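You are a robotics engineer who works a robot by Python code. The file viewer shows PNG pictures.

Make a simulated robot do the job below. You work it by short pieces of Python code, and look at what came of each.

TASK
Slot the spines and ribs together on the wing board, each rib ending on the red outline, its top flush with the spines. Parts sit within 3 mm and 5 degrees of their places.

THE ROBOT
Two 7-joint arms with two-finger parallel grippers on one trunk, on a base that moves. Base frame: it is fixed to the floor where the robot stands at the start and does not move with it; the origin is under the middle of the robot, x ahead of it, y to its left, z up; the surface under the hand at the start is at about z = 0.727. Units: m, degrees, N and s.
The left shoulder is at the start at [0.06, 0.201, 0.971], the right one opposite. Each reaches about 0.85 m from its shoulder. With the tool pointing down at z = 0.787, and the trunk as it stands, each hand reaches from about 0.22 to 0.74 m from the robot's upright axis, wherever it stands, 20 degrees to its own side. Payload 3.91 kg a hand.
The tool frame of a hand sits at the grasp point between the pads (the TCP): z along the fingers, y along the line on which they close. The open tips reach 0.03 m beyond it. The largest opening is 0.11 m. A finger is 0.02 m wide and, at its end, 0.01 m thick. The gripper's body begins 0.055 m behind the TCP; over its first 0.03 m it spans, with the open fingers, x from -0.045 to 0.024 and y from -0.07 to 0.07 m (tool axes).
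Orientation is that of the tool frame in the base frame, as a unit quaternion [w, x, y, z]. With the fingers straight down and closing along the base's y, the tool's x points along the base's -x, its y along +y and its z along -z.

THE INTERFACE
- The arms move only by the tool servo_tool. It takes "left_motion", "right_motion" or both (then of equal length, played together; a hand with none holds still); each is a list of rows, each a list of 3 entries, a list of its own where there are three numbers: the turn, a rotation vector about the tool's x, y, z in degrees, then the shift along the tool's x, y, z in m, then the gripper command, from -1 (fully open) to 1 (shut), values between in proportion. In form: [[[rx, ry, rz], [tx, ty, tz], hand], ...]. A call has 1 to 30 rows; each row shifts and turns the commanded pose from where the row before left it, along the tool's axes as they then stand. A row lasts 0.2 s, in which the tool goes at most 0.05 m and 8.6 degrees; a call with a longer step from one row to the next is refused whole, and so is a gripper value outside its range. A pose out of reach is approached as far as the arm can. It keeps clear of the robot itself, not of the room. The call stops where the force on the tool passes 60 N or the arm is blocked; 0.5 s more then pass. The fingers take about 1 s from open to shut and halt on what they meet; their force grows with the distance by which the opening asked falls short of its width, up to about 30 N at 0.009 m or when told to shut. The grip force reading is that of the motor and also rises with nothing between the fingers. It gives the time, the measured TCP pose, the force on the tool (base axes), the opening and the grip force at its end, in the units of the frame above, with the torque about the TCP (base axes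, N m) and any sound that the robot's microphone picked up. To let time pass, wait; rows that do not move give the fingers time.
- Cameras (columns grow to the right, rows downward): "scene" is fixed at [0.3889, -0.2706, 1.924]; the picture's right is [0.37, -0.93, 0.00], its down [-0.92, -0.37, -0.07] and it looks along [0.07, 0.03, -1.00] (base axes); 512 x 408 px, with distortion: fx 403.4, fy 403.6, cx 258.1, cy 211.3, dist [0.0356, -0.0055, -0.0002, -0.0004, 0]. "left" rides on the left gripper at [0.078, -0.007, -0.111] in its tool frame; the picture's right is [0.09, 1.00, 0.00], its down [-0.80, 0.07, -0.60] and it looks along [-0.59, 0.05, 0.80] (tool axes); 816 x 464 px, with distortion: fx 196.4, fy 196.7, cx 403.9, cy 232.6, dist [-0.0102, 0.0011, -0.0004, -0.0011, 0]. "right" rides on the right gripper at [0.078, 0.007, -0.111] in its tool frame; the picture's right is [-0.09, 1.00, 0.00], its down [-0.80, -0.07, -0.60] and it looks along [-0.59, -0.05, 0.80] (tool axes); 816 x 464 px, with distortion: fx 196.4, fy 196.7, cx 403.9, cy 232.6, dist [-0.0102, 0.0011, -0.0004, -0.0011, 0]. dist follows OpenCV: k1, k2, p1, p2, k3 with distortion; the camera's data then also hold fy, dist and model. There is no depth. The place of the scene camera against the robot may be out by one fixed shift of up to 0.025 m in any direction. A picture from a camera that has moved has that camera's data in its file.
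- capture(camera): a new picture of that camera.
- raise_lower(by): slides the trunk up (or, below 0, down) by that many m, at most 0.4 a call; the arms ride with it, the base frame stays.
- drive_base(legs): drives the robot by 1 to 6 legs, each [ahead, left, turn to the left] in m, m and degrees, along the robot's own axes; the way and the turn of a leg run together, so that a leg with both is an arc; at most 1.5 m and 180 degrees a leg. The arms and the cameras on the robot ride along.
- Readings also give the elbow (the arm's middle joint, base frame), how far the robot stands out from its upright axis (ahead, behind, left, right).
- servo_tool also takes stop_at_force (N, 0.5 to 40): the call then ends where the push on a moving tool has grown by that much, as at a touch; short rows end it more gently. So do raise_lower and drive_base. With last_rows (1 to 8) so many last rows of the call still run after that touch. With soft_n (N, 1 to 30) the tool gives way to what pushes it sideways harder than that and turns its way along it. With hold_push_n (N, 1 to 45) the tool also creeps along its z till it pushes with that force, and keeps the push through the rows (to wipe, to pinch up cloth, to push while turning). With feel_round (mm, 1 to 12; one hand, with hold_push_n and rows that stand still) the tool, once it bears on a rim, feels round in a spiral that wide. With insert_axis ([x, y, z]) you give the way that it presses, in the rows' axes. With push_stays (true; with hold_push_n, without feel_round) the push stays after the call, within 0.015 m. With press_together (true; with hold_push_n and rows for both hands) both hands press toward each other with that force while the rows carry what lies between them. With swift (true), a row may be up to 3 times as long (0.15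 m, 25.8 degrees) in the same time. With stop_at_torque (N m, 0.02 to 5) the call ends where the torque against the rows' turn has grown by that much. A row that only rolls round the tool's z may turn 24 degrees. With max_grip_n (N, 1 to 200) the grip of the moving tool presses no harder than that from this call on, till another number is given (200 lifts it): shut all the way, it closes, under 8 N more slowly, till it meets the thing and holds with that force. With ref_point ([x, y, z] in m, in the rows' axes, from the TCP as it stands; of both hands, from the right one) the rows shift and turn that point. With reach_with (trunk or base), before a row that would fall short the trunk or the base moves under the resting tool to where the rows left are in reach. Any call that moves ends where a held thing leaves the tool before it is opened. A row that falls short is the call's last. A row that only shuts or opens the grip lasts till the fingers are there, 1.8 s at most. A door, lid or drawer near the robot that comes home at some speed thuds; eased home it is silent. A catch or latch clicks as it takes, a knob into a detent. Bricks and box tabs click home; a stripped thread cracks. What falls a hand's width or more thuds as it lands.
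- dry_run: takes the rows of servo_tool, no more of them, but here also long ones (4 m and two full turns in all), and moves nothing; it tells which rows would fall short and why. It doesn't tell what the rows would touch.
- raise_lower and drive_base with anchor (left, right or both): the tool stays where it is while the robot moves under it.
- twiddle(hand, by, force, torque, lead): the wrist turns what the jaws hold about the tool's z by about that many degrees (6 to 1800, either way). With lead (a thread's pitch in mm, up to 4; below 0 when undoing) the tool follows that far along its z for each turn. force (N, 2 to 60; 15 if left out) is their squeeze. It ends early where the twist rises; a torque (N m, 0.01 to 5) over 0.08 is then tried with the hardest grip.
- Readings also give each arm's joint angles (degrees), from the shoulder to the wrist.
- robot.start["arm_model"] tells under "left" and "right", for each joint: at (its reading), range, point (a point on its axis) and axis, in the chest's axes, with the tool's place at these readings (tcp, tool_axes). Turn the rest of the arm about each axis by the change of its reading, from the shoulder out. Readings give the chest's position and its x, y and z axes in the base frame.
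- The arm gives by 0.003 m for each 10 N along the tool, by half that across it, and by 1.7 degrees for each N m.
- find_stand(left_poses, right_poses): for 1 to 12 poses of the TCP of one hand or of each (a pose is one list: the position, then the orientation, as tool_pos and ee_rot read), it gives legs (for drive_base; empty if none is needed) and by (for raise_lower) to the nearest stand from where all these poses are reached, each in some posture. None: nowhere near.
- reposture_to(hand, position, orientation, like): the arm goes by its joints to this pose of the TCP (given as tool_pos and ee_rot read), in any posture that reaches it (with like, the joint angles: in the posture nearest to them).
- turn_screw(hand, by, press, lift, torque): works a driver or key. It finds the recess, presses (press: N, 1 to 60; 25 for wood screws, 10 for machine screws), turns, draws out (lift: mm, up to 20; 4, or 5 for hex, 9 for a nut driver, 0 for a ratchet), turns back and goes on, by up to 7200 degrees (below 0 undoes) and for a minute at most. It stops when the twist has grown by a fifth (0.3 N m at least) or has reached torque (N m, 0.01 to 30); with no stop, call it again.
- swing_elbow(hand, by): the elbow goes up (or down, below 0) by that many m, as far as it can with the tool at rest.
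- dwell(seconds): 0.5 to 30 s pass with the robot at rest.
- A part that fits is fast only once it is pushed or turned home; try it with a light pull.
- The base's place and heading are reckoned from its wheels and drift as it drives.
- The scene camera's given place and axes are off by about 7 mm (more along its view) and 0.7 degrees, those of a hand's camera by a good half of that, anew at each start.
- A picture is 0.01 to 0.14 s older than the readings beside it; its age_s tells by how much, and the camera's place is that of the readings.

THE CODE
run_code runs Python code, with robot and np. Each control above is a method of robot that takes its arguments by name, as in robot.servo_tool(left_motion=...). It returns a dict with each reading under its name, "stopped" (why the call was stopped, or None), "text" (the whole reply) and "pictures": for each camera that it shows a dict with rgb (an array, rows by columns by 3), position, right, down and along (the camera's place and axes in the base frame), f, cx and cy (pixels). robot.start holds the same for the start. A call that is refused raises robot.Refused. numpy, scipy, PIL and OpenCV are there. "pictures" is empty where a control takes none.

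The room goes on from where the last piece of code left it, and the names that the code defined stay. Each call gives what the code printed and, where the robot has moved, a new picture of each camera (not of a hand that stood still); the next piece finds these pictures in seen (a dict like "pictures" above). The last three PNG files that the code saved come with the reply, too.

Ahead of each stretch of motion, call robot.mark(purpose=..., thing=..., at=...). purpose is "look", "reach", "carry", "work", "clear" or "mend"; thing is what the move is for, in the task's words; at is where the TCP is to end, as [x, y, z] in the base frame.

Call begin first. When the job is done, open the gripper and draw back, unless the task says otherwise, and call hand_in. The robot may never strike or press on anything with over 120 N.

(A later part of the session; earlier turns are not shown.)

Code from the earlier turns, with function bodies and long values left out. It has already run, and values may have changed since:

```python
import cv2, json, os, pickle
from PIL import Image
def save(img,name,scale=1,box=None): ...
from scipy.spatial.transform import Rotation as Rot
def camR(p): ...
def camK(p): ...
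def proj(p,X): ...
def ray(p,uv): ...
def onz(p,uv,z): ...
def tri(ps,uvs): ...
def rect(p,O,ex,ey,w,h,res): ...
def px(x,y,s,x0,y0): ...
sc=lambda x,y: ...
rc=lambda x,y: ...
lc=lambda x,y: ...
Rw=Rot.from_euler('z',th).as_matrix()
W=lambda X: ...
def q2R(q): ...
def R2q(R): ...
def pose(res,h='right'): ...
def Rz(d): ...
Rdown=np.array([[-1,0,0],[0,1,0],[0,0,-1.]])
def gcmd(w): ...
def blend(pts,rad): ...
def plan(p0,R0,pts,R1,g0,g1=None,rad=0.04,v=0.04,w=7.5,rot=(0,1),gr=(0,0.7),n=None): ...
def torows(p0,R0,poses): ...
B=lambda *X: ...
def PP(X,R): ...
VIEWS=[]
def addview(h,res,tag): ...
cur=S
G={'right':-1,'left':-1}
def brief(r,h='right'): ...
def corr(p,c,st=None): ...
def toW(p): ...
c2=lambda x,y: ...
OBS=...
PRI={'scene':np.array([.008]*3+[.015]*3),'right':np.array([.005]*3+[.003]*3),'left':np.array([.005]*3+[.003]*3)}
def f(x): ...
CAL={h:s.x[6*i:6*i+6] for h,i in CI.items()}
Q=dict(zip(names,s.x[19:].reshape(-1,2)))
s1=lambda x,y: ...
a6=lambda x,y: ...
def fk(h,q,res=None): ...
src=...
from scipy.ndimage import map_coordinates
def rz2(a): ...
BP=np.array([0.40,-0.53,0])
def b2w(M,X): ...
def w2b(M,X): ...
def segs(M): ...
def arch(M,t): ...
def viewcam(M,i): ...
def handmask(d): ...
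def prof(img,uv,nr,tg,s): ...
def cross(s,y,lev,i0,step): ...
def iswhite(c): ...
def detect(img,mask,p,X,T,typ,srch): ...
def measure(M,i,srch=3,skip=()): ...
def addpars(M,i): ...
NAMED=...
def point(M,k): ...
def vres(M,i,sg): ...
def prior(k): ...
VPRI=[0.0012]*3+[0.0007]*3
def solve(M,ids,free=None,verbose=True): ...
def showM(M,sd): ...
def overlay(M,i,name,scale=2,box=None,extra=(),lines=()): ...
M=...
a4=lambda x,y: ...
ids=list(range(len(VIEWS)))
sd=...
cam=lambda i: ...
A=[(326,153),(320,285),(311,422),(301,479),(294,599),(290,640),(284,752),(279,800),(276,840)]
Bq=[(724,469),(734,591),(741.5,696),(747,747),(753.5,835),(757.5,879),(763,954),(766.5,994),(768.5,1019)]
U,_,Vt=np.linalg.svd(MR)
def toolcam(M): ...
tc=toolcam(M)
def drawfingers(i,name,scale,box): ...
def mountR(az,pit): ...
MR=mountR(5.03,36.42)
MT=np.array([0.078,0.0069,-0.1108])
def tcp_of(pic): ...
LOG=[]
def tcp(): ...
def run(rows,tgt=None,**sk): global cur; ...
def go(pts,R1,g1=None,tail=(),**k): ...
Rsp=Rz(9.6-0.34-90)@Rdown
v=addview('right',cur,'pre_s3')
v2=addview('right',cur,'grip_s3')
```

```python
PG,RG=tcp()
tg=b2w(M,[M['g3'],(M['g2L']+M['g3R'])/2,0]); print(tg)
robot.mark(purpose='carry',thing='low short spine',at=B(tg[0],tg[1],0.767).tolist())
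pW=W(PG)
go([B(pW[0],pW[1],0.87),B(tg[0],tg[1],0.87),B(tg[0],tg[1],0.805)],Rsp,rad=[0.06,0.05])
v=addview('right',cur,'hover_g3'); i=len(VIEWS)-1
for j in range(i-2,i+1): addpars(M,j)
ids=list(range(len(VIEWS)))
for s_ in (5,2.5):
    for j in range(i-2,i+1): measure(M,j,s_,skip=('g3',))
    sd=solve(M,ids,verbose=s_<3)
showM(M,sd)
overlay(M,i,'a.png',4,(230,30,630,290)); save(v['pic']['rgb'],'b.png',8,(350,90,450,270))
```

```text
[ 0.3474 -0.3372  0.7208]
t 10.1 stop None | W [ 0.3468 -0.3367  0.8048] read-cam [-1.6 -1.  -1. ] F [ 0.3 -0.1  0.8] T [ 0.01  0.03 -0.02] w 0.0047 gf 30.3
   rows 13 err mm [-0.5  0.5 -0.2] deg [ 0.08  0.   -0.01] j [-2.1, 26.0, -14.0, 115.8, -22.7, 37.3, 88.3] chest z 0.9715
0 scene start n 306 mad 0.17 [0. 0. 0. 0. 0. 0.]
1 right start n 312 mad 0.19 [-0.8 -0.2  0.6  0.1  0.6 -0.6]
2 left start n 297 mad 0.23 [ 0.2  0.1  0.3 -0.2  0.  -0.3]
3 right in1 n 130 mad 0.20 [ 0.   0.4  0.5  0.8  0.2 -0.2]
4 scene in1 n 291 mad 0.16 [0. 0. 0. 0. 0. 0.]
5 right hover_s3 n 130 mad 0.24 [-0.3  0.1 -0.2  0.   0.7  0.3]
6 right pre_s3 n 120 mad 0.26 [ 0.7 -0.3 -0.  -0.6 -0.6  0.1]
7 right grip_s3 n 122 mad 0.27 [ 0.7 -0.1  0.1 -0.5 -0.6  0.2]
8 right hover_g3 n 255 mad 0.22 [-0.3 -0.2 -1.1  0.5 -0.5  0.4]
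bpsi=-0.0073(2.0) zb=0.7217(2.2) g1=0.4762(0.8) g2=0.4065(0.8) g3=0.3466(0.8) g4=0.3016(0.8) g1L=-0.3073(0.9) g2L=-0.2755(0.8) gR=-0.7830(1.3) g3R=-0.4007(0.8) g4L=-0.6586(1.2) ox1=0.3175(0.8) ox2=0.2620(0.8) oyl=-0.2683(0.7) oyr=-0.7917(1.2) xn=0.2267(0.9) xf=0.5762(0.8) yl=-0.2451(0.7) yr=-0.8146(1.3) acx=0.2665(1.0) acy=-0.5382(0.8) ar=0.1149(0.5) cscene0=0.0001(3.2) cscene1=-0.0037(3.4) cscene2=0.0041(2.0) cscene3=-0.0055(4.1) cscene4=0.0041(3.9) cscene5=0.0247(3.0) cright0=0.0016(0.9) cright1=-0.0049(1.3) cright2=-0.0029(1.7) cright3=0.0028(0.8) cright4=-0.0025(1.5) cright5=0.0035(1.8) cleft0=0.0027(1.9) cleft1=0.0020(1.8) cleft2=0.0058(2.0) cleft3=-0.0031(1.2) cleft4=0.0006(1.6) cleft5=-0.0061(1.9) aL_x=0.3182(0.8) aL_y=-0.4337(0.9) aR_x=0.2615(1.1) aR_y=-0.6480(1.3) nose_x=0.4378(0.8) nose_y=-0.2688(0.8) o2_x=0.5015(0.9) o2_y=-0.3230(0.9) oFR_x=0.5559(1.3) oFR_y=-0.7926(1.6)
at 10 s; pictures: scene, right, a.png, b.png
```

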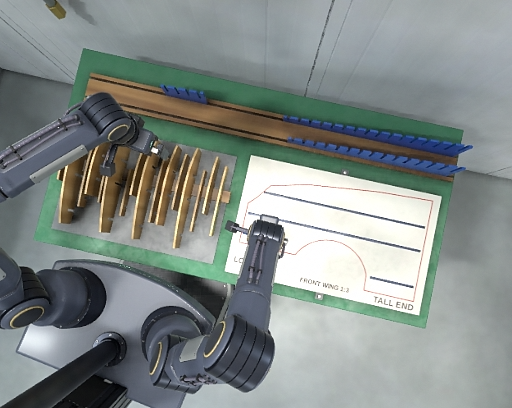

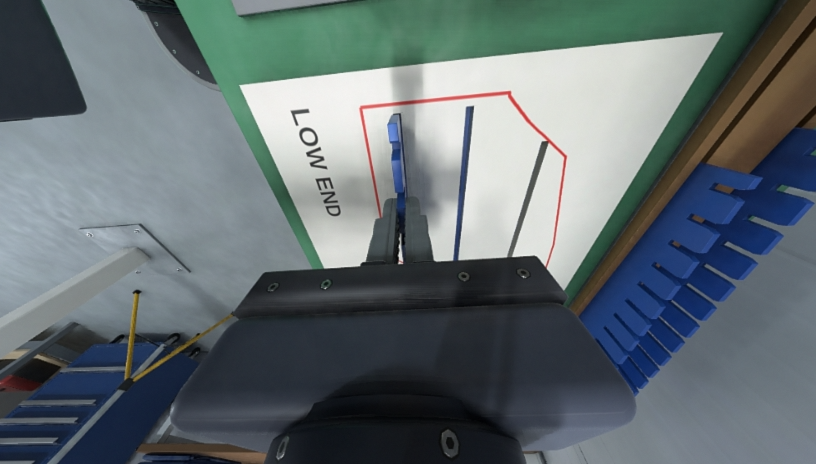

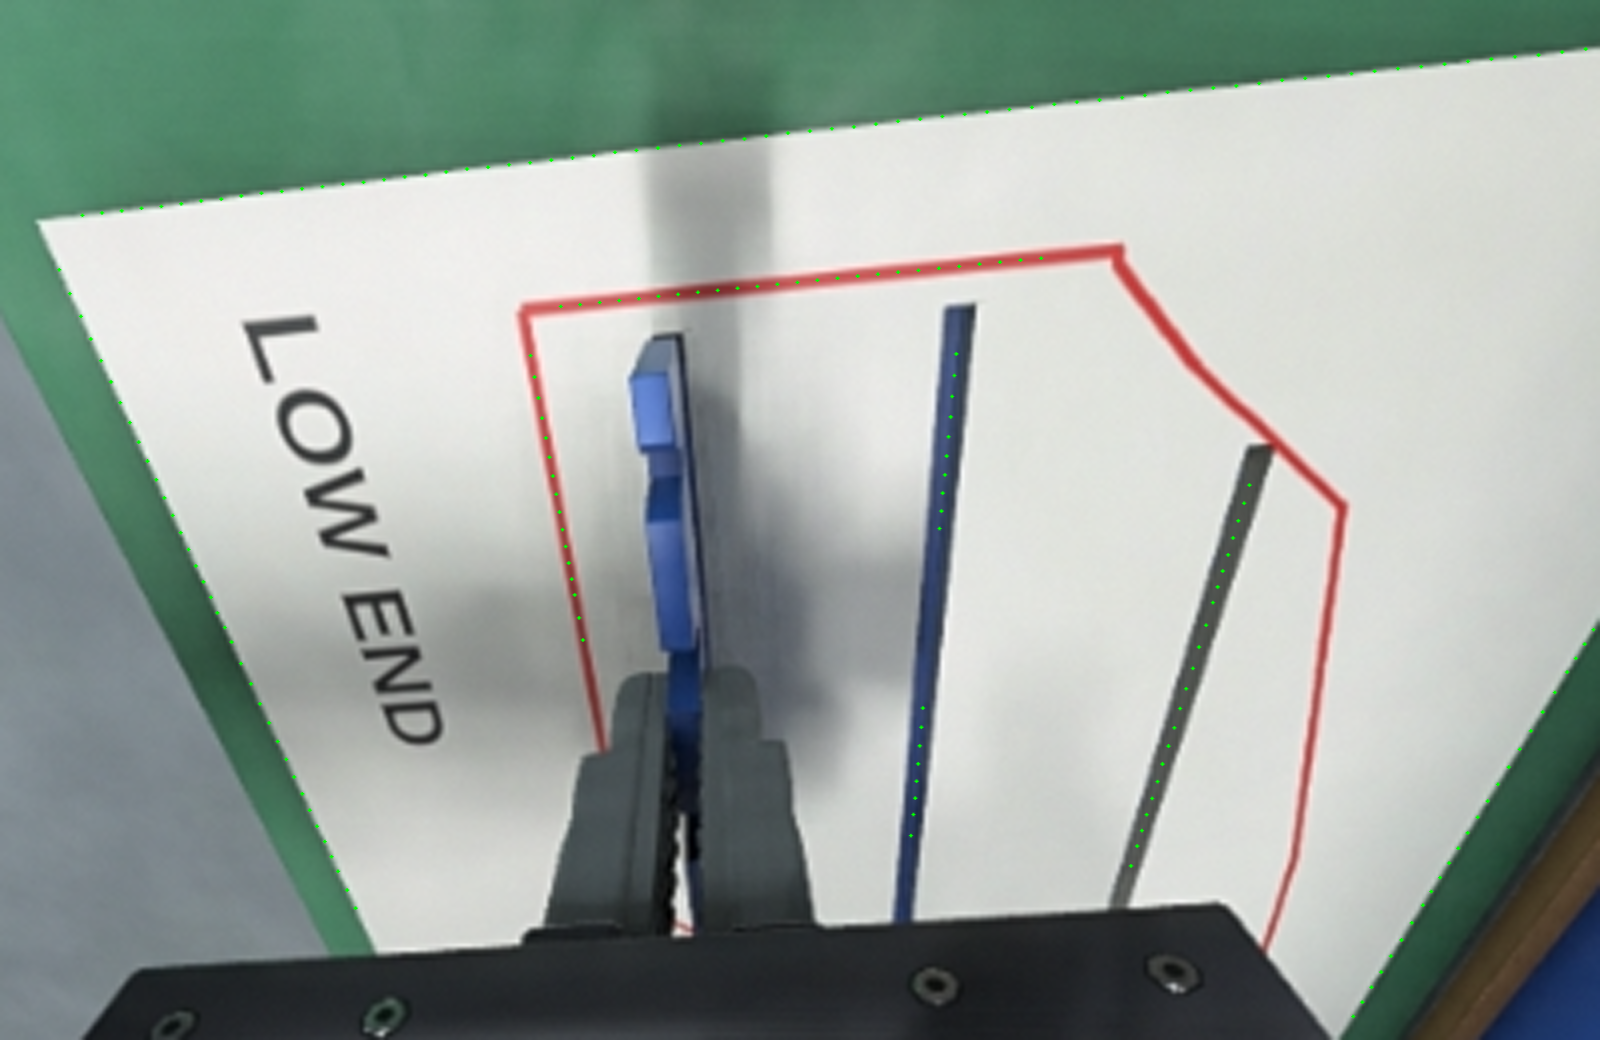

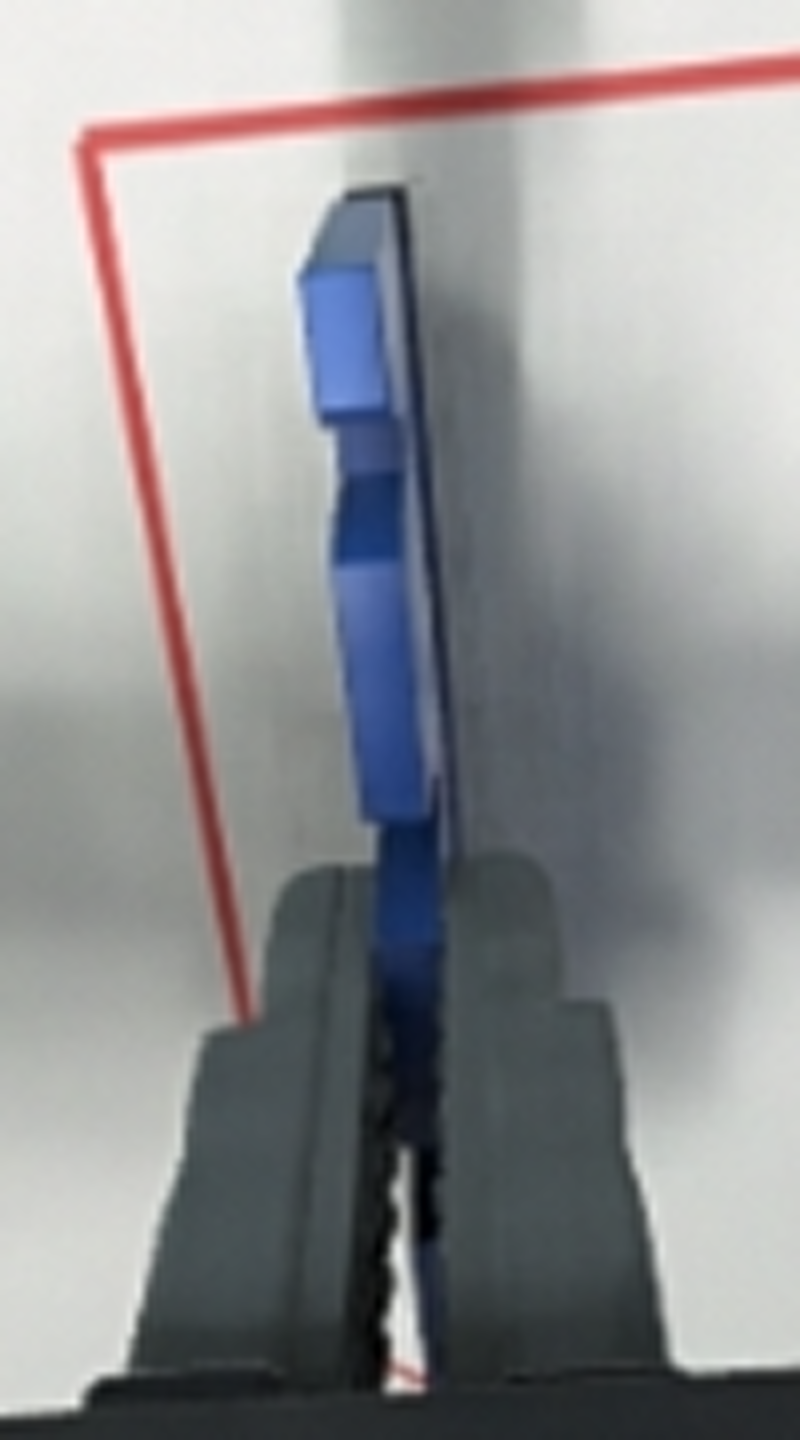

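```python
a5=lambda x,y:px(x,y,5,330,60); b8=lambda x,y:px(x,y,8,350,90)
for k in('g1','g2','g3','g4'):
    print(k,[ (i,np.round(np.median([m[4] for m in d['meas'] if m[0]==k]),2)) for i,d in enumerate(VIEWS) if any(m[0]==k for m in d.get('meas',[]))])
c7,c8=cam(7),cam(8)
def carry(X,ca,cb): return cb['position']+camR(cb).T@(camR(ca)@(X-ca['position']))
for nm,pts,u8 in (('top-left',[a6(326,153),a4(724,469),a5(305,331)],b8(338,270)),('tooth2 end',[a6(311,422),a4(741.5,696),a5(341,687)],b8(393,821)),):
    X,e=tri([cam(3),cam(5),cam(6)],pts); X8=carry(X,c7,c8); print(nm,X,e,'now',X8,w2b(M,X8),proj(c8,X8)-u8)
    d=ray(c8,u8); Y=c8['position']+d*np.linalg.norm(X8-c8['position']); print('   by ray',w2b(M,Y))
print('groove left end',w2b(M,onz(c8,[b8(345,190),b8(404,186),px(945,307,4,230,30),px(976,304,4,230,30),px(1248,447,4,230,30),px(1275,444,4,230,30)],M['zb'])))
print('groove right edge',w2b(M,onz(c8,[b8(411,250),b8(437,560),b8(456,780)],M['zb'])))
for dz in(0.01,0.02,0.03): print(dz,'spine bottom corners',w2b(M,onz(c8,[b8(342,202),b8(390,198),b8(425,560),b8(443,780)],M['zb']+dz)))
def tcpv(i):
    c=cam(i); t=toolcam(M); R=camR(c).T@camR(t); return c['position']-R@t['position'],R
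p,R=tcpv(8); print(w2b(M,p),np.degrees(Rot.from_matrix(rz2(M['bpsi']).T@R@(Rz(-90)@Rdown).T).as_rotvec()),toolcam(M)['position'])
```

```text
g1 [(0, np.float64(6.87)), (1, np.float64(7.19)), (2, np.float64(6.49)), (4, np.float64(6.72)), (8, np.float64(6.68))]
g2 [(0, np.float64(6.78)), (1, np.float64(6.75)), (2, np.float64(6.68)), (3, np.float64(6.52)), (4, np.float64(6.76)), (5, np.float64(6.43)), (6, np.float64(6.55)), (7, np.float64(6.38)), (8, np.float64(6.64))]
g3 [(0, np.float64(6.66)), (1, np.float64(6.45)), (2, np.float64(6.79)), (3, np.float64(6.45)), (4, np.float64(6.9)), (5, np.float64(6.4))]
g4 [(0, np.float64(7.14)), (1, np.float64(6.6)), (4, np.float64(6.9))]
top-left [ 0.6439 -0.1398  0.7459] [array([0.04, 0.45]), array([0.47, 0.02]), array([-0.85, -0.78])] now [ 0.3466 -0.2745  0.7834] [ 0.3448 -0.2749  0.0617] [-2.7003  0.6914]
   by ray [ 0.3464 -0.2747  0.0616]
tooth2 end [ 0.6435 -0.181   0.7542] [array([-0.07, -0.04]), array([0.49, 0.02]), array([-0.51,  0.04])] now [ 0.3465 -0.3158  0.7917] [ 0.345  -0.3162  0.07  ] [-1.9297  3.939 ]
   by ray [ 0.3465 -0.314   0.0689]
groove left end [[ 0.3436 -0.2749  0.    ]
 [ 0.3497 -0.275   0.    ]
 [ 0.4035 -0.275   0.    ]
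 [ 0.4097 -0.275   0.    ]
 [ 0.4735 -0.3071  0.    ]
 [ 0.4793 -0.307   0.    ]]
groove right edge [[ 0.3499 -0.2809  0.    ]
 [ 0.3498 -0.3129  0.    ]
 [ 0.3499 -0.3403  0.    ]]
0.01 spine bottom corners [[ 0.3438 -0.275   0.01  ]
 [ 0.3485 -0.2751  0.01  ]
 [ 0.3488 -0.31    0.01  ]
 [ 0.3486 -0.3359  0.01  ]]
0.02 spine bottom corners [[ 0.3444 -0.2742  0.02  ]
 [ 0.3489 -0.2742  0.02  ]
 [ 0.3492 -0.3071  0.02  ]
 [ 0.349  -0.3317  0.02  ]]
0.03 spine bottom corners [[ 0.3451 -0.2733  0.03  ]
 [ 0.3493 -0.2733  0.03  ]
 [ 0.3496 -0.3043  0.03  ]
 [ 0.3494 -0.3274  0.03  ]]
[ 0.3459 -0.337   0.0825] [0.0664 0.0482 0.1126] [ 0.0777  0.0096 -0.1065]
at 10 s; pictures: none, as the robot has not moved
```

```python
p,R=tcp()
go([p+B(0.0002,-0.0012,-0.021)],R@Rot.from_rotvec(R.T@B(-0.001,-0.0008,-0.002)).as_matrix(),v=0.005,stop_at_force=5)
def newview(tag,skip=(),full=False,h='right'):
    addview(h,cur,tag); i=len(VIEWS)-1; addpars(M,i)
    fr=['v%d_%d'%(i,k) for k in range(6)]
    for s_ in (5,2.5):
        measure(M,i,s_,skip=skip); solve(M,[i],fr,verbose=s_<3)
    return i
i=newview('low_g3',skip=('g3',)); c9=cam(i)
for nm,u8,X in (('top-left',b8(338,270),[0.6439,-0.1398,0.7459]),('t2',b8(393,821),[0.6435,-0.181,0.7542])):
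    print(nm,w2b(M,c9['position']+ray(c9,u8)*np.linalg.norm(np.array(X)-c7['position'])))
save(VIEWS[i]['pic']['rgb'],'b.png',8,(350,90,450,270))
```

```text
t 11.6 stop None | W [ 0.3463 -0.3391  0.7841] read-cam [ 0.7 -1.9 -0.6] F [-0.2  2.1 -0.2] T [ 0.11 -0.02  0.02] w 0.0047 gf 30.1
   rows 6 err mm [-0.7 -1.2  0.3] deg [0.23 0.16 0.15] j [-0.9, 29.1, -14.4, 116.0, -22.9, 33.6, 88.0] chest z 0.9715
9 right low_g3 n 259 mad 0.27 [-0.4  1.8  0.6  1.  -0.9 -0.6]
top-left [ 0.3467 -0.2761  0.0416]
t2 [ 0.3468 -0.3154  0.0488]
at 12 s; pictures: scene, right, b.png
```

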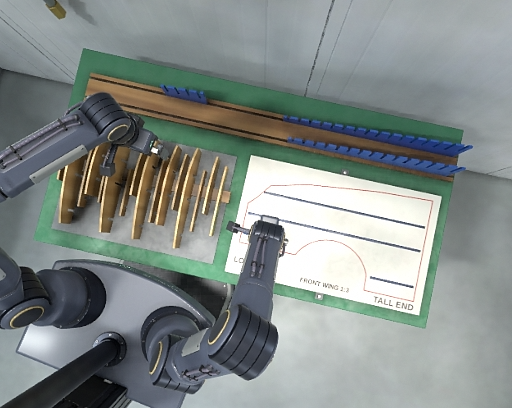

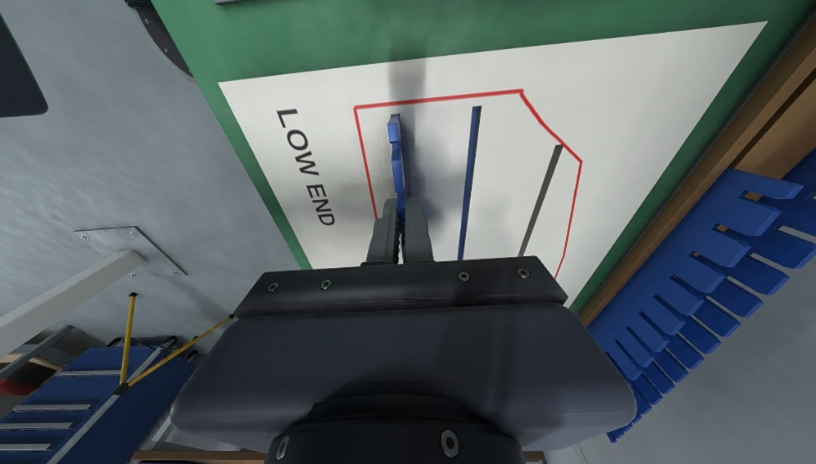

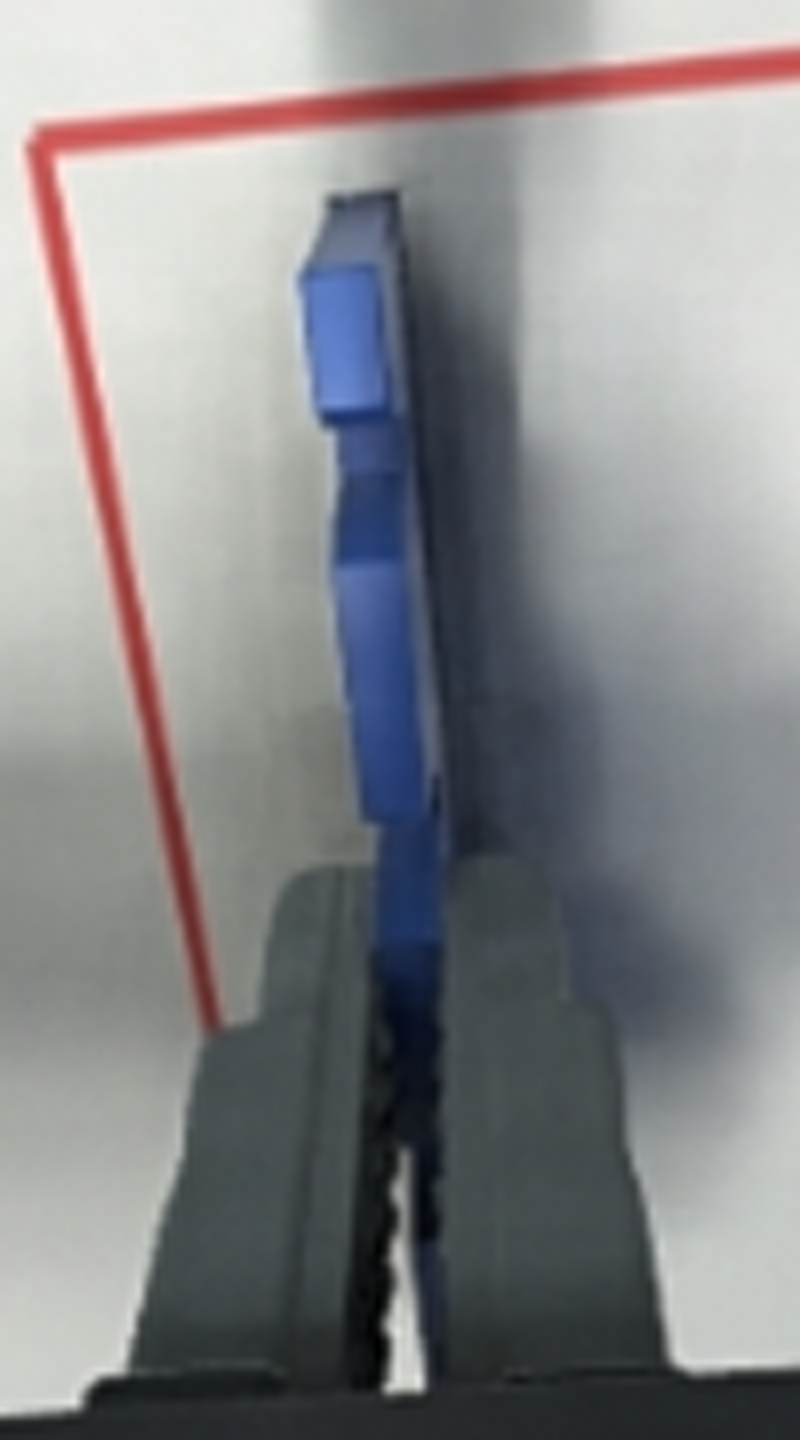

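```python
def rel(dW,n,g=None,rotW=(0,0,0),R=None):
    R=tcp()[1] if R is None else R
    return [[(R.T@Rw@np.array(rotW,float)/n).tolist(),(R.T@Rw@np.array(dW,float)/n).tolist(),G['right'] if g is None else g] for _ in range(n)]
run(rel([0,0.0004,-0.002],1)+rel([0,0,-0.018],9),stop_at_force=8)
i=newview('in_g3',skip=('g3',)); c9=cam(i)
for nm,u8,X in (('top-left',b8(338,270),[0.6439,-0.1398,0.7459]),('t2',b8(393,821),[0.6435,-0.181,0.7542])):
    print(nm,w2b(M,c9['position']+ray(c9,u8)*np.linalg.norm(np.array(X)-c7['position'])))
save(VIEWS[i]['pic']['rgb'],'b.png',8,(350,90,450,270))
```

```text
t 13.1 stop stopped in row 5 (right hand): the force on the tool changed by as much as was asked; the commanded pose now lies on the row's line, as far along as the tool got | W [ 0.3467 -0.3386  0.7819] read-cam [ 0.4 -0.8 -0.5] F [0.8 2.4 0.5] T [ 0.08 -0.04 -0.01] w 0.0047 gf 30.0
    ["stopped in row 5 (right hand): the force on the tool changed by as much as was asked; the commanded pose now lies on the row's line, as far along as the tool got"]
10 right in_g3 n 259 mad 0.26 [-0.4  0.9 -0.6  0.5 -1.3  0.7]
top-left [ 0.3466 -0.276   0.0383]
t2 [ 0.3467 -0.3154  0.0455]
at 13 s; pictures: scene, right, b.png
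```

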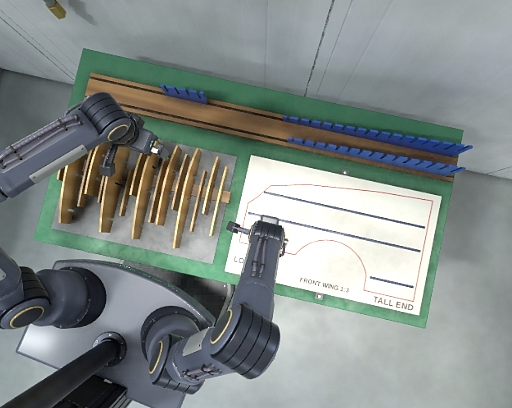

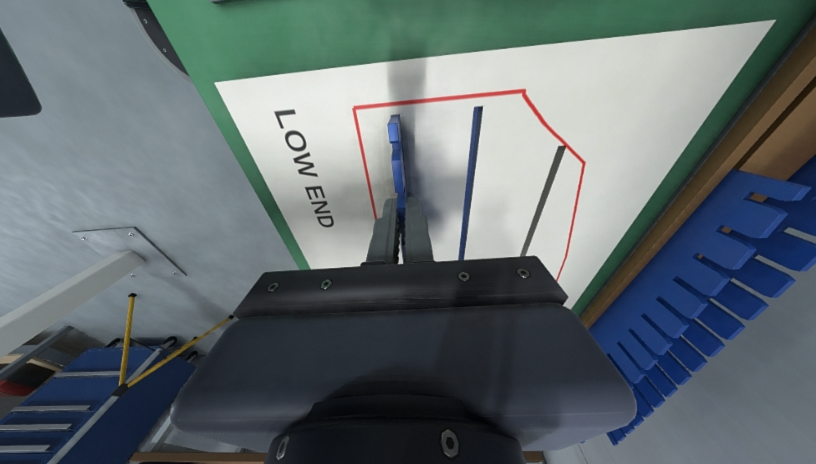

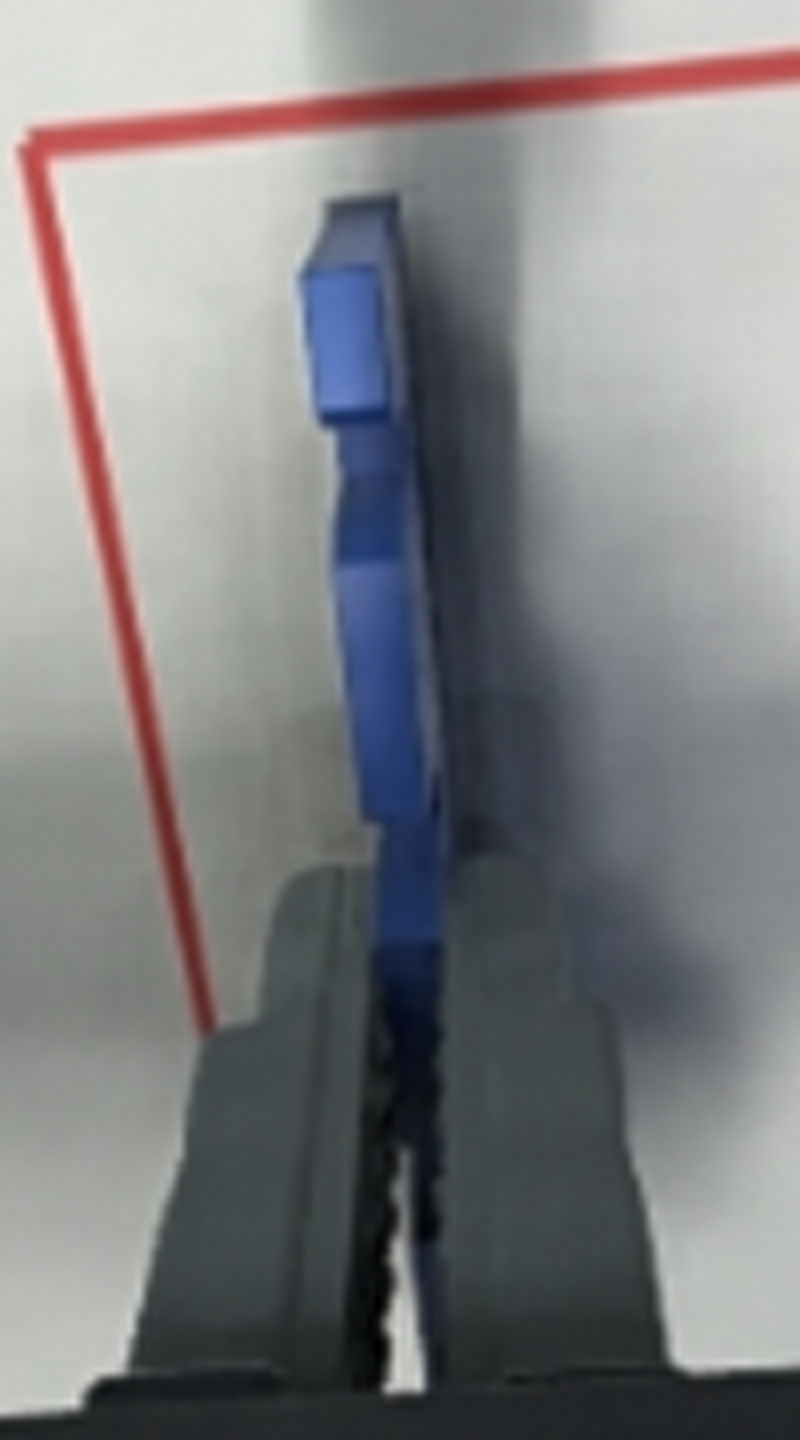

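```python
il=newview('g3_side',skip=('g3',),h='left'); cl=cam(il)
save(VIEWS[il]['pic']['rgb'],'a.png',8,(80,0,240,110))
def side(c,Xb,y0,w,z0,h,res=0.0002):
    O=b2w(M,[Xb,y0,z0]); return rect(c,O,rz2(M['bpsi'])@[0,-1,0],[0,0,-1],w,h,res)
Image.fromarray(side(cl,M['g3']+0.003,-0.25,0.2,0.08,0.11)).save('b.png')
Image.fromarray(np.vstack([side(cam(8),0.640,-0.32,0.2,0.08,0.11,0.0002),side(cam(8),0.640,-0.32,0.2,0.08,0.11,0.0002)])[:550]).save('c.png')
# heights of rail top and table
print('rail far groove / edges');
for z in (0.70,0.705,0.71,0.715,0.72): print(z,[w2b(M,onz(cam(3),a6(*q),z))[0].round(4) for q in((207,20),(275,20),(312,20))],[w2b(M,onz(cam(5),a4(*q),z))[0].round(4) for q in((600,20),(667,20),(709,20))])
print('board bottom corner',tri([cam(3),cam(5)],[c2(831,350),a4(556,857)]))
```

```text
11 left g3_side n 219 mad 0.21 [ 0.1  0.6 -0.5 -0.2 -0.4  0.2]
rail far groove / edges
0.7 [np.float64(0.6279), np.float64(0.6413), np.float64(0.6486)] [np.float64(0.6235), np.float64(0.636), np.float64(0.6439)]
0.705 [np.float64(0.6269), np.float64(0.6401), np.float64(0.6473)] [np.float64(0.624), np.float64(0.6363), np.float64(0.6439)]
0.71 [np.float64(0.6259), np.float64(0.6389), np.float64(0.6459)] [np.float64(0.6245), np.float64(0.6365), np.float64(0.644)]
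0.715 [np.float64(0.6249), np.float64(0.6376), np.float64(0.6446)] [np.float64(0.625), np.float64(0.6367), np.float64(0.644)]
0.72 [np.float64(0.6239), np.float64(0.6364), np.float64(0.6433)] [np.float64(0.6255), np.float64(0.6369), np.float64(0.6441)]
board bottom corner (array([ 0.5774, -0.247 ,  0.7016]), [array([-0.22, -0.36]), array([0.3 , 0.42])])
at 13 s; pictures: a.png, b.png, c.png
```

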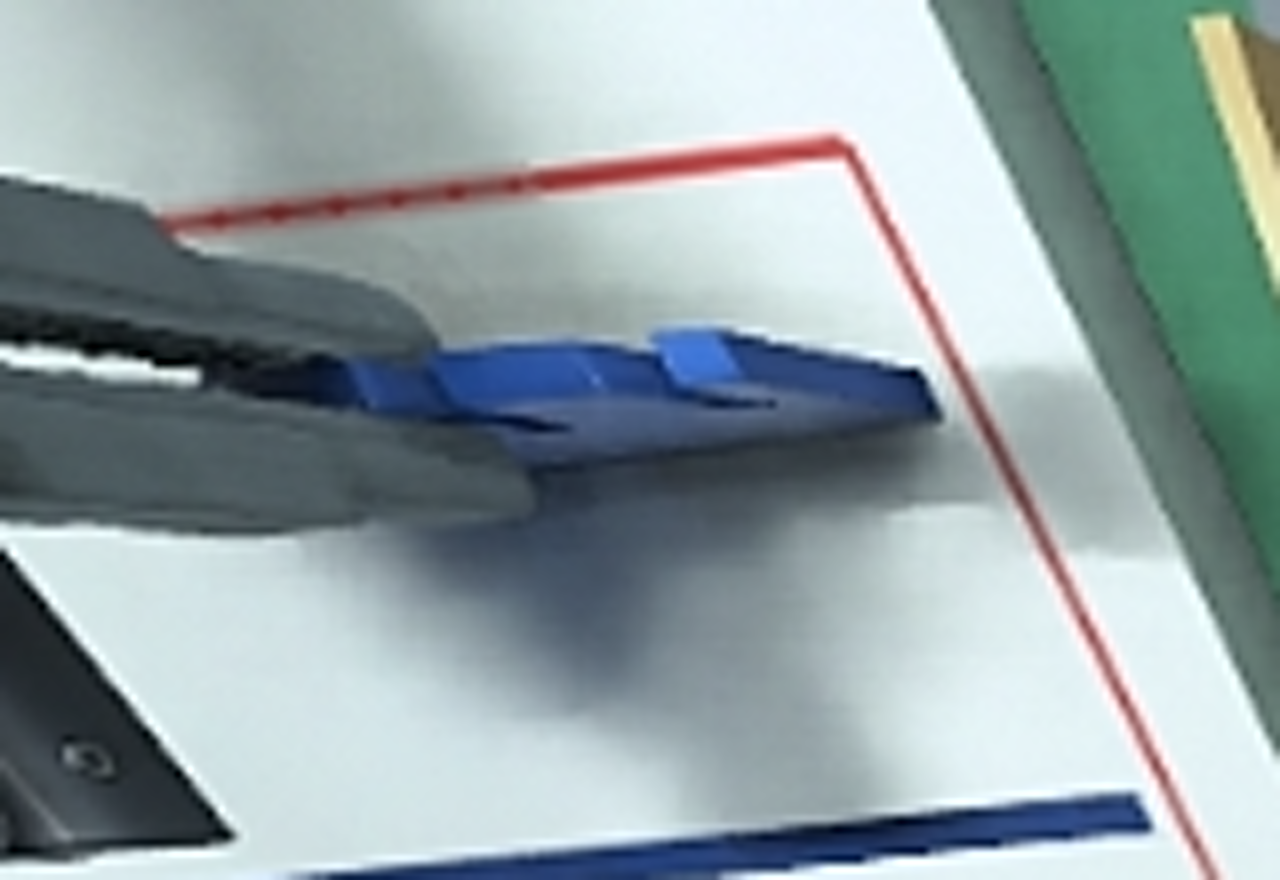

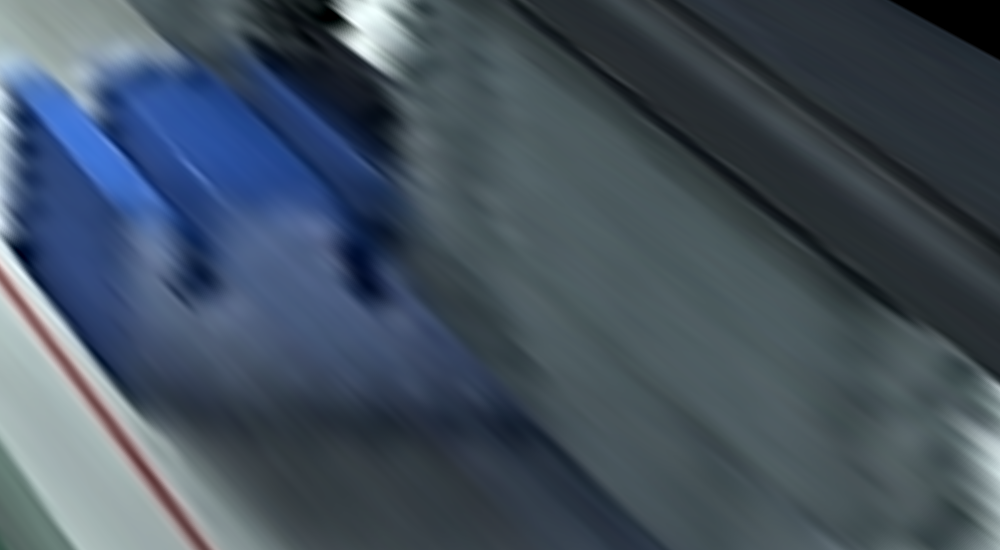

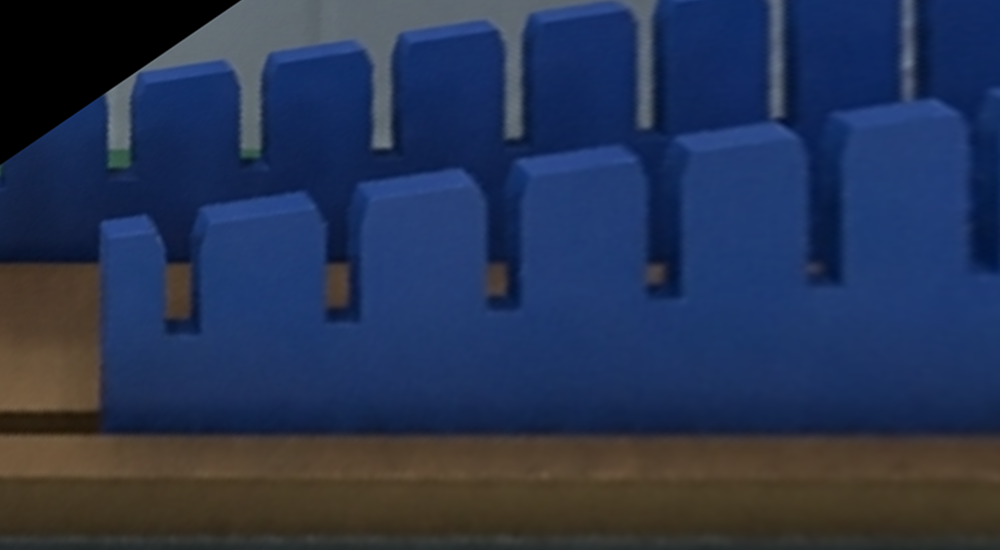

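```python
def top(c,x0,y0,w,h,res=0.0001,z=0):
    Q=rz2(M['bpsi']); return rect(c,b2w(M,[x0,y0,z]),Q@[0,-1,0],Q@[-1,0,0],w,h,res)
ims=[top(cam(2),0.36,-0.36,0.06,0.025),top(cam(8),0.42,-0.265,0.06,0.025),top(cam(10),0.42,-0.265,0.06,0.025),top(cam(8),0.49,-0.295,0.06,0.025)]
Image.fromarray(np.clip(np.vstack(ims)*1.6,0,255).astype(np.uint8)).save('a.png')
for i in(2,8,10): print(w2b(M,cam(i)['position']))
l8=lambda x,y:px(x,y,8,80,0)
print('top-left',w2b(M,tri([cam(10),cl],[b8(338,270),l8(730,356)])[0]))
print('t2 end',w2b(M,tri([cam(10),cl],[b8(393,821),l8(452,381)])[0]))
l5=lambda x,y:px(x,y,5,200,195)
def onX(c,uv,Xb):
    n=rz2(M['bpsi'])@[1,0,0]; d=ray(c,uv); t=((b2w(M,[Xb,0,0])-c['position'])@n)/(d@n); return w2b(M,c['position']+d*np.asarray(t)[...,None])
print('in rail',onX(cam(2),[l5(730,176),l5(744,128),l5(700,152)],0.6378))
Image.fromarray(np.vstack([side(cam(2),0.6378,-0.10,0.3,0.06,0.08,0.0002),side(cam(1),0.6378,-0.10,0.3,0.06,0.08,0.0002)])).save('b.png')
```

```text
[0.4123 0.0019 0.3632]
[ 0.3554 -0.2594  0.189 ]
[ 0.3555 -0.2611  0.1658]
top-left [ 0.3464 -0.2765  0.0346]
t2 end [ 0.3461 -0.3194  0.0367]
in rail [[ 0.6378 -0.1331  0.0342]
 [ 0.6378 -0.1354 -0.0024]
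 [ 0.6378 -0.1507  0.0146]]
at 13 s; pictures: a.png, b.png
```

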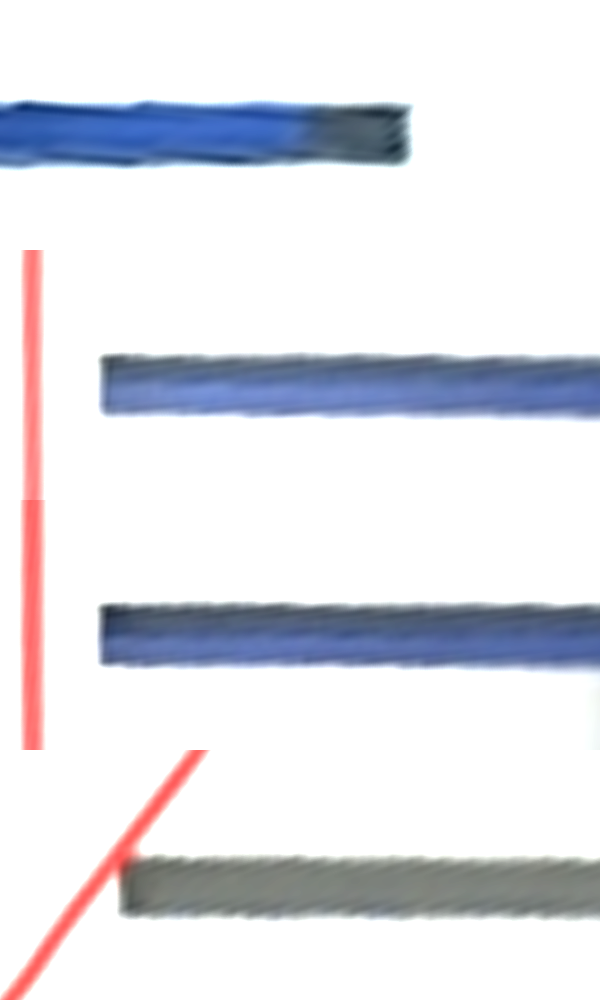

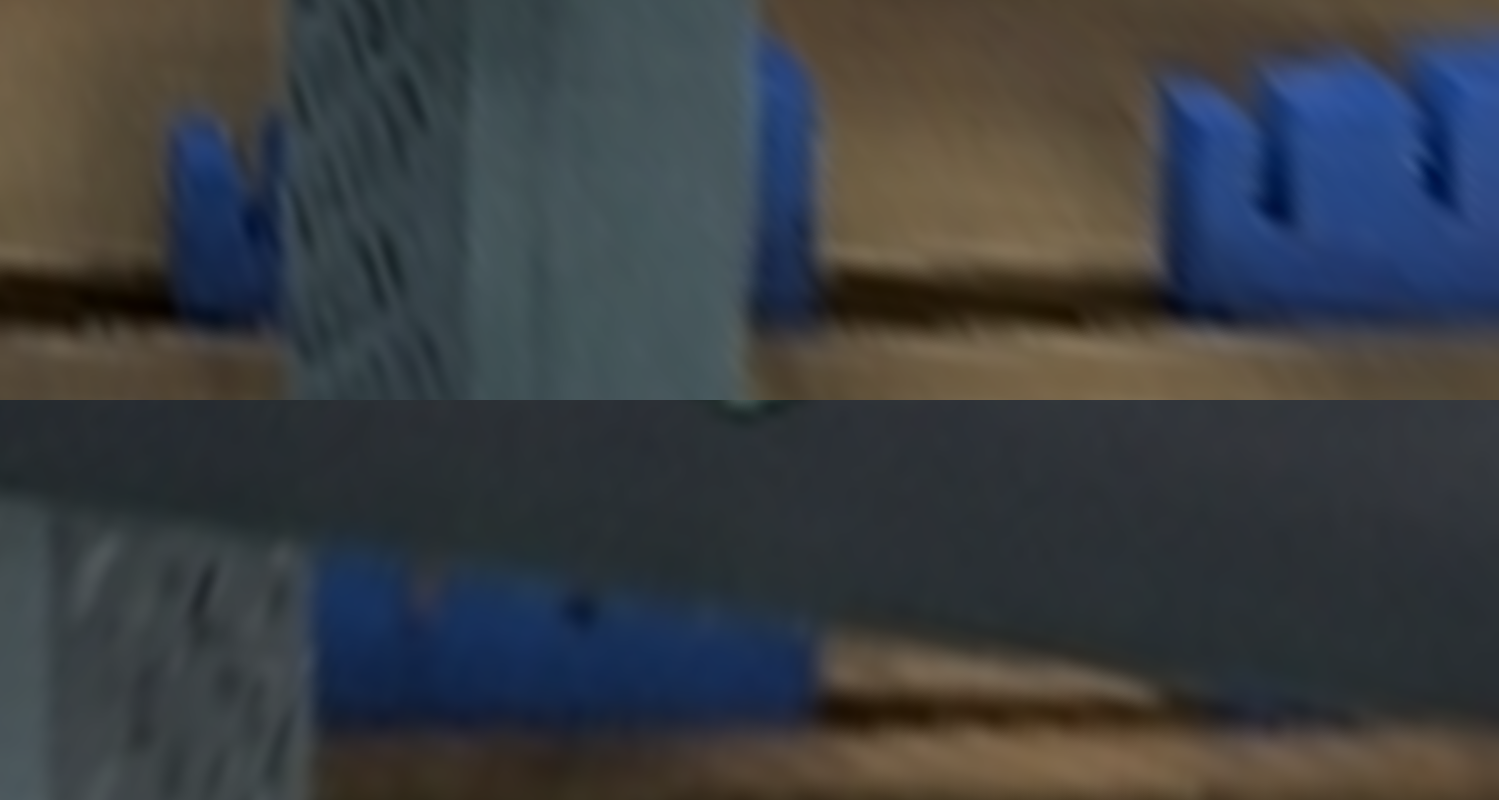

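```python
robot.mark(purpose='work',thing='low short spine',at=B(0.3467,-0.338,0.773).tolist())
run(rel([0,0.0007,0],1)+rel([0,0,0],5),hold_push_n=15)
i=newview('press_g3',skip=('g3',)); c9=cam(i)
il=newview('g3_side2',skip=('g3',),h='left'); cl=cam(il)
for nm,u8,X in (('top-left',b8(338,270),[0.6439,-0.1398,0.7459]),):
    print(nm,w2b(M,c9['position']+ray(c9,u8)*np.linalg.norm(np.array(X)-c7['position'])))
save(VIEWS[i]['pic']['rgb'],'b.png',8,(350,90,450,270)); save(VIEWS[il]['pic']['rgb'],'a.png',8,(80,0,240,110))
```

```text
t 14.4 stop None | W [ 0.3462 -0.3385  0.7803] read-cam [0.4 0.8 0. ] F [-2.1  3.5 14.1] T [-0.15  0.12 -0.06] w 0.0047 gf 30.5
12 right press_g3 n 258 mad 0.25 [-0.6  1.  -1.2  1.4 -1.5 -0.2]
13 left g3_side2 n 208 mad 0.24 [ 1.   0.8 -1.1 -0.9 -1.3  0.1]
top-left [ 0.347  -0.2756  0.0367]
at 14 s; pictures: scene, b.png, a.png
```

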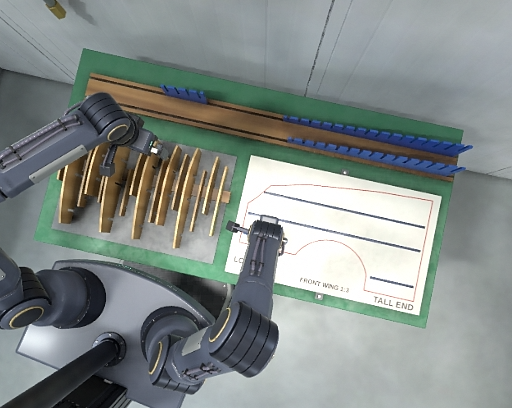

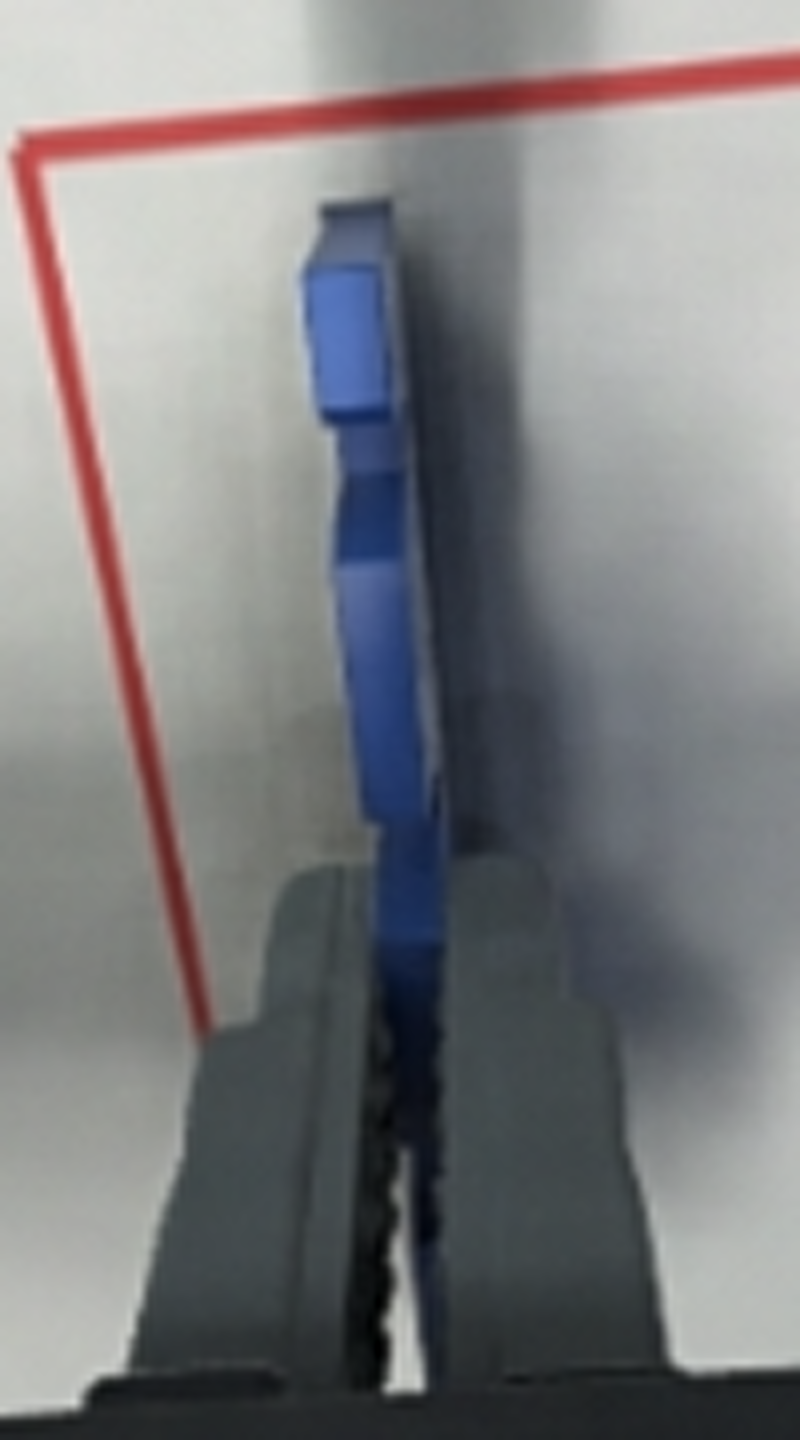

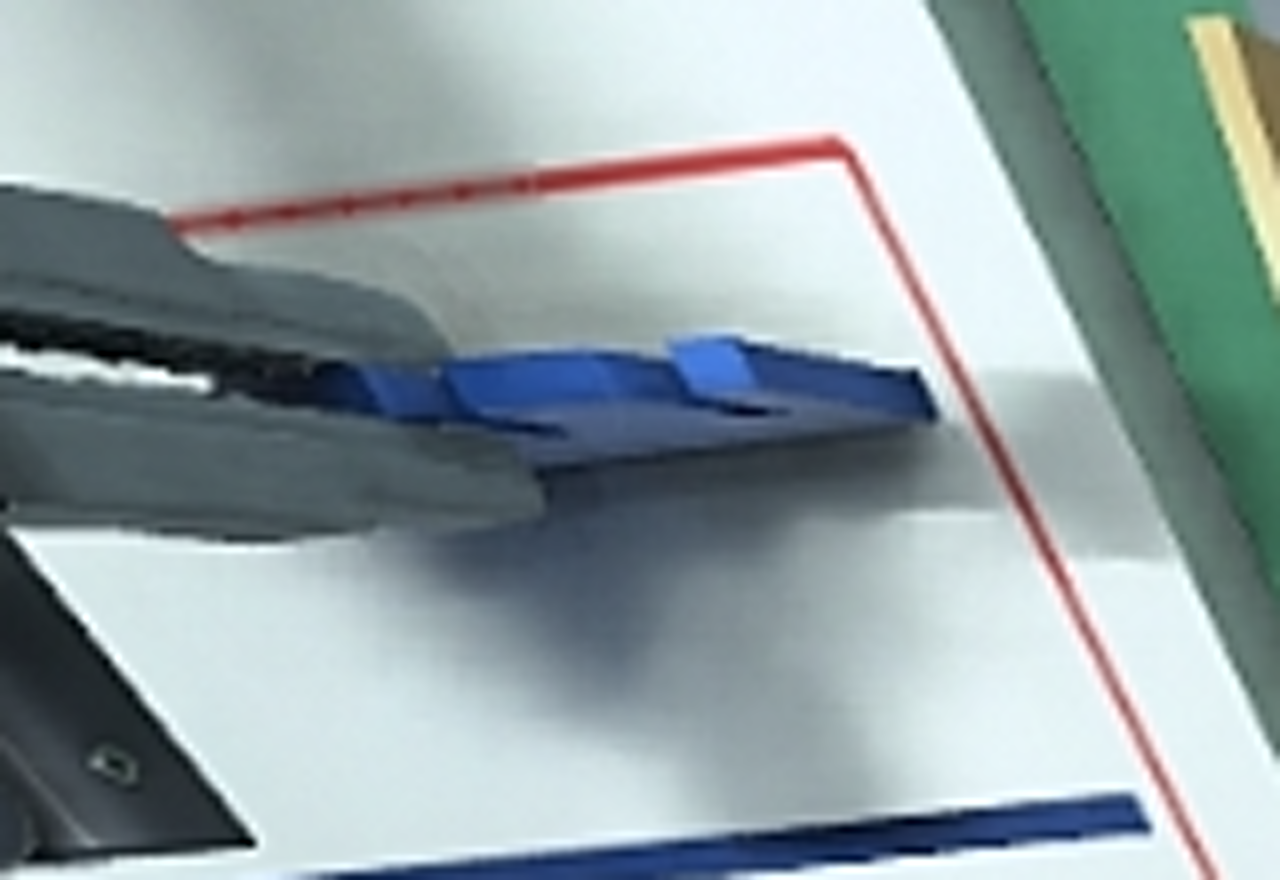

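```python
def onY(c,uv,Yb):
    n=rz2(M['bpsi'])@[0,1,0]; d=ray(c,uv); t=((b2w(M,[0.4,Yb,0])-c['position'])@n)/(d@n); return w2b(M,c['position']+d*np.asarray(t)[...,None])
print('top-left',onY(cl,[l8(757,391),l8(737,337)],-0.2756),w2b(M,tri([cam(12),cl],[b8(341,268),l8(747,364)])[0]))
print('slot floor',onY(cl,[l8(790,411)],-0.2756-0.0113),onY(cl,[l8(567,433)],-0.2756-0.0433))
print('groove end',w2b(M,onz(cl,[l8(940,419),l8(918,369)],M['zb'])))
# same features in the rail, right hand views
for i,f_,a in ((5,a4,(724,469)),(6,a5,(305,331)),(7,a5,(307,326))):
    for Y in(-0.1385,-0.1395,-0.1405): print(i,Y,onY(cam(i),f_(*a),Y),end=' ')
    print()
print(onY(cam(3),a6(326,153),-0.1395),onX(cam(3),a6(307,153),0.6378),onX(cam(3),a6(346,153),0.6438),onX(cam(3),a6(270,156),0.6378))
Image.fromarray(np.clip(1.5*np.vstack([side(cam(3),0.6378,-0.12,0.17,0.07,0.09,0.00015),side(cl,M['g3']+0.003,-0.257,0.17,0.07,0.09,0.00015)]),0,255).astype(np.uint8)).save('b.png')
```

```text
top-left [[ 0.3503 -0.2756  0.0339]
 [ 0.3439 -0.2756  0.032 ]] [ 0.347  -0.276   0.0325]
slot floor [[ 0.3496 -0.2869  0.0163]] [[ 0.3506 -0.3189  0.0234]]
groove end [[ 0.3497 -0.2754  0.    ]
 [ 0.3434 -0.2748  0.    ]]
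5 -0.1385 [ 0.6405 -0.1385  0.0188] 5 -0.1395 [ 0.6402 -0.1395  0.0087] 5 -0.1405 [ 0.64   -0.1405 -0.0015] 
6 -0.1385 [ 0.6415 -0.1385  0.0238] 6 -0.1395 [ 0.6408 -0.1395  0.0161] 6 -0.1405 [ 0.6402 -0.1405  0.0083] 
7 -0.1385 [ 0.6421 -0.1385  0.0243] 7 -0.1395 [ 0.6414 -0.1395  0.0163] 7 -0.1405 [ 0.6408 -0.1405  0.0084] 
[ 0.6977 -0.1395 -0.1743] [ 0.6378 -0.1374  0.0234] [ 0.6438 -0.1379  0.0265] [ 0.6378 -0.1375 -0.0029]
at 14 s; pictures: b.png
```

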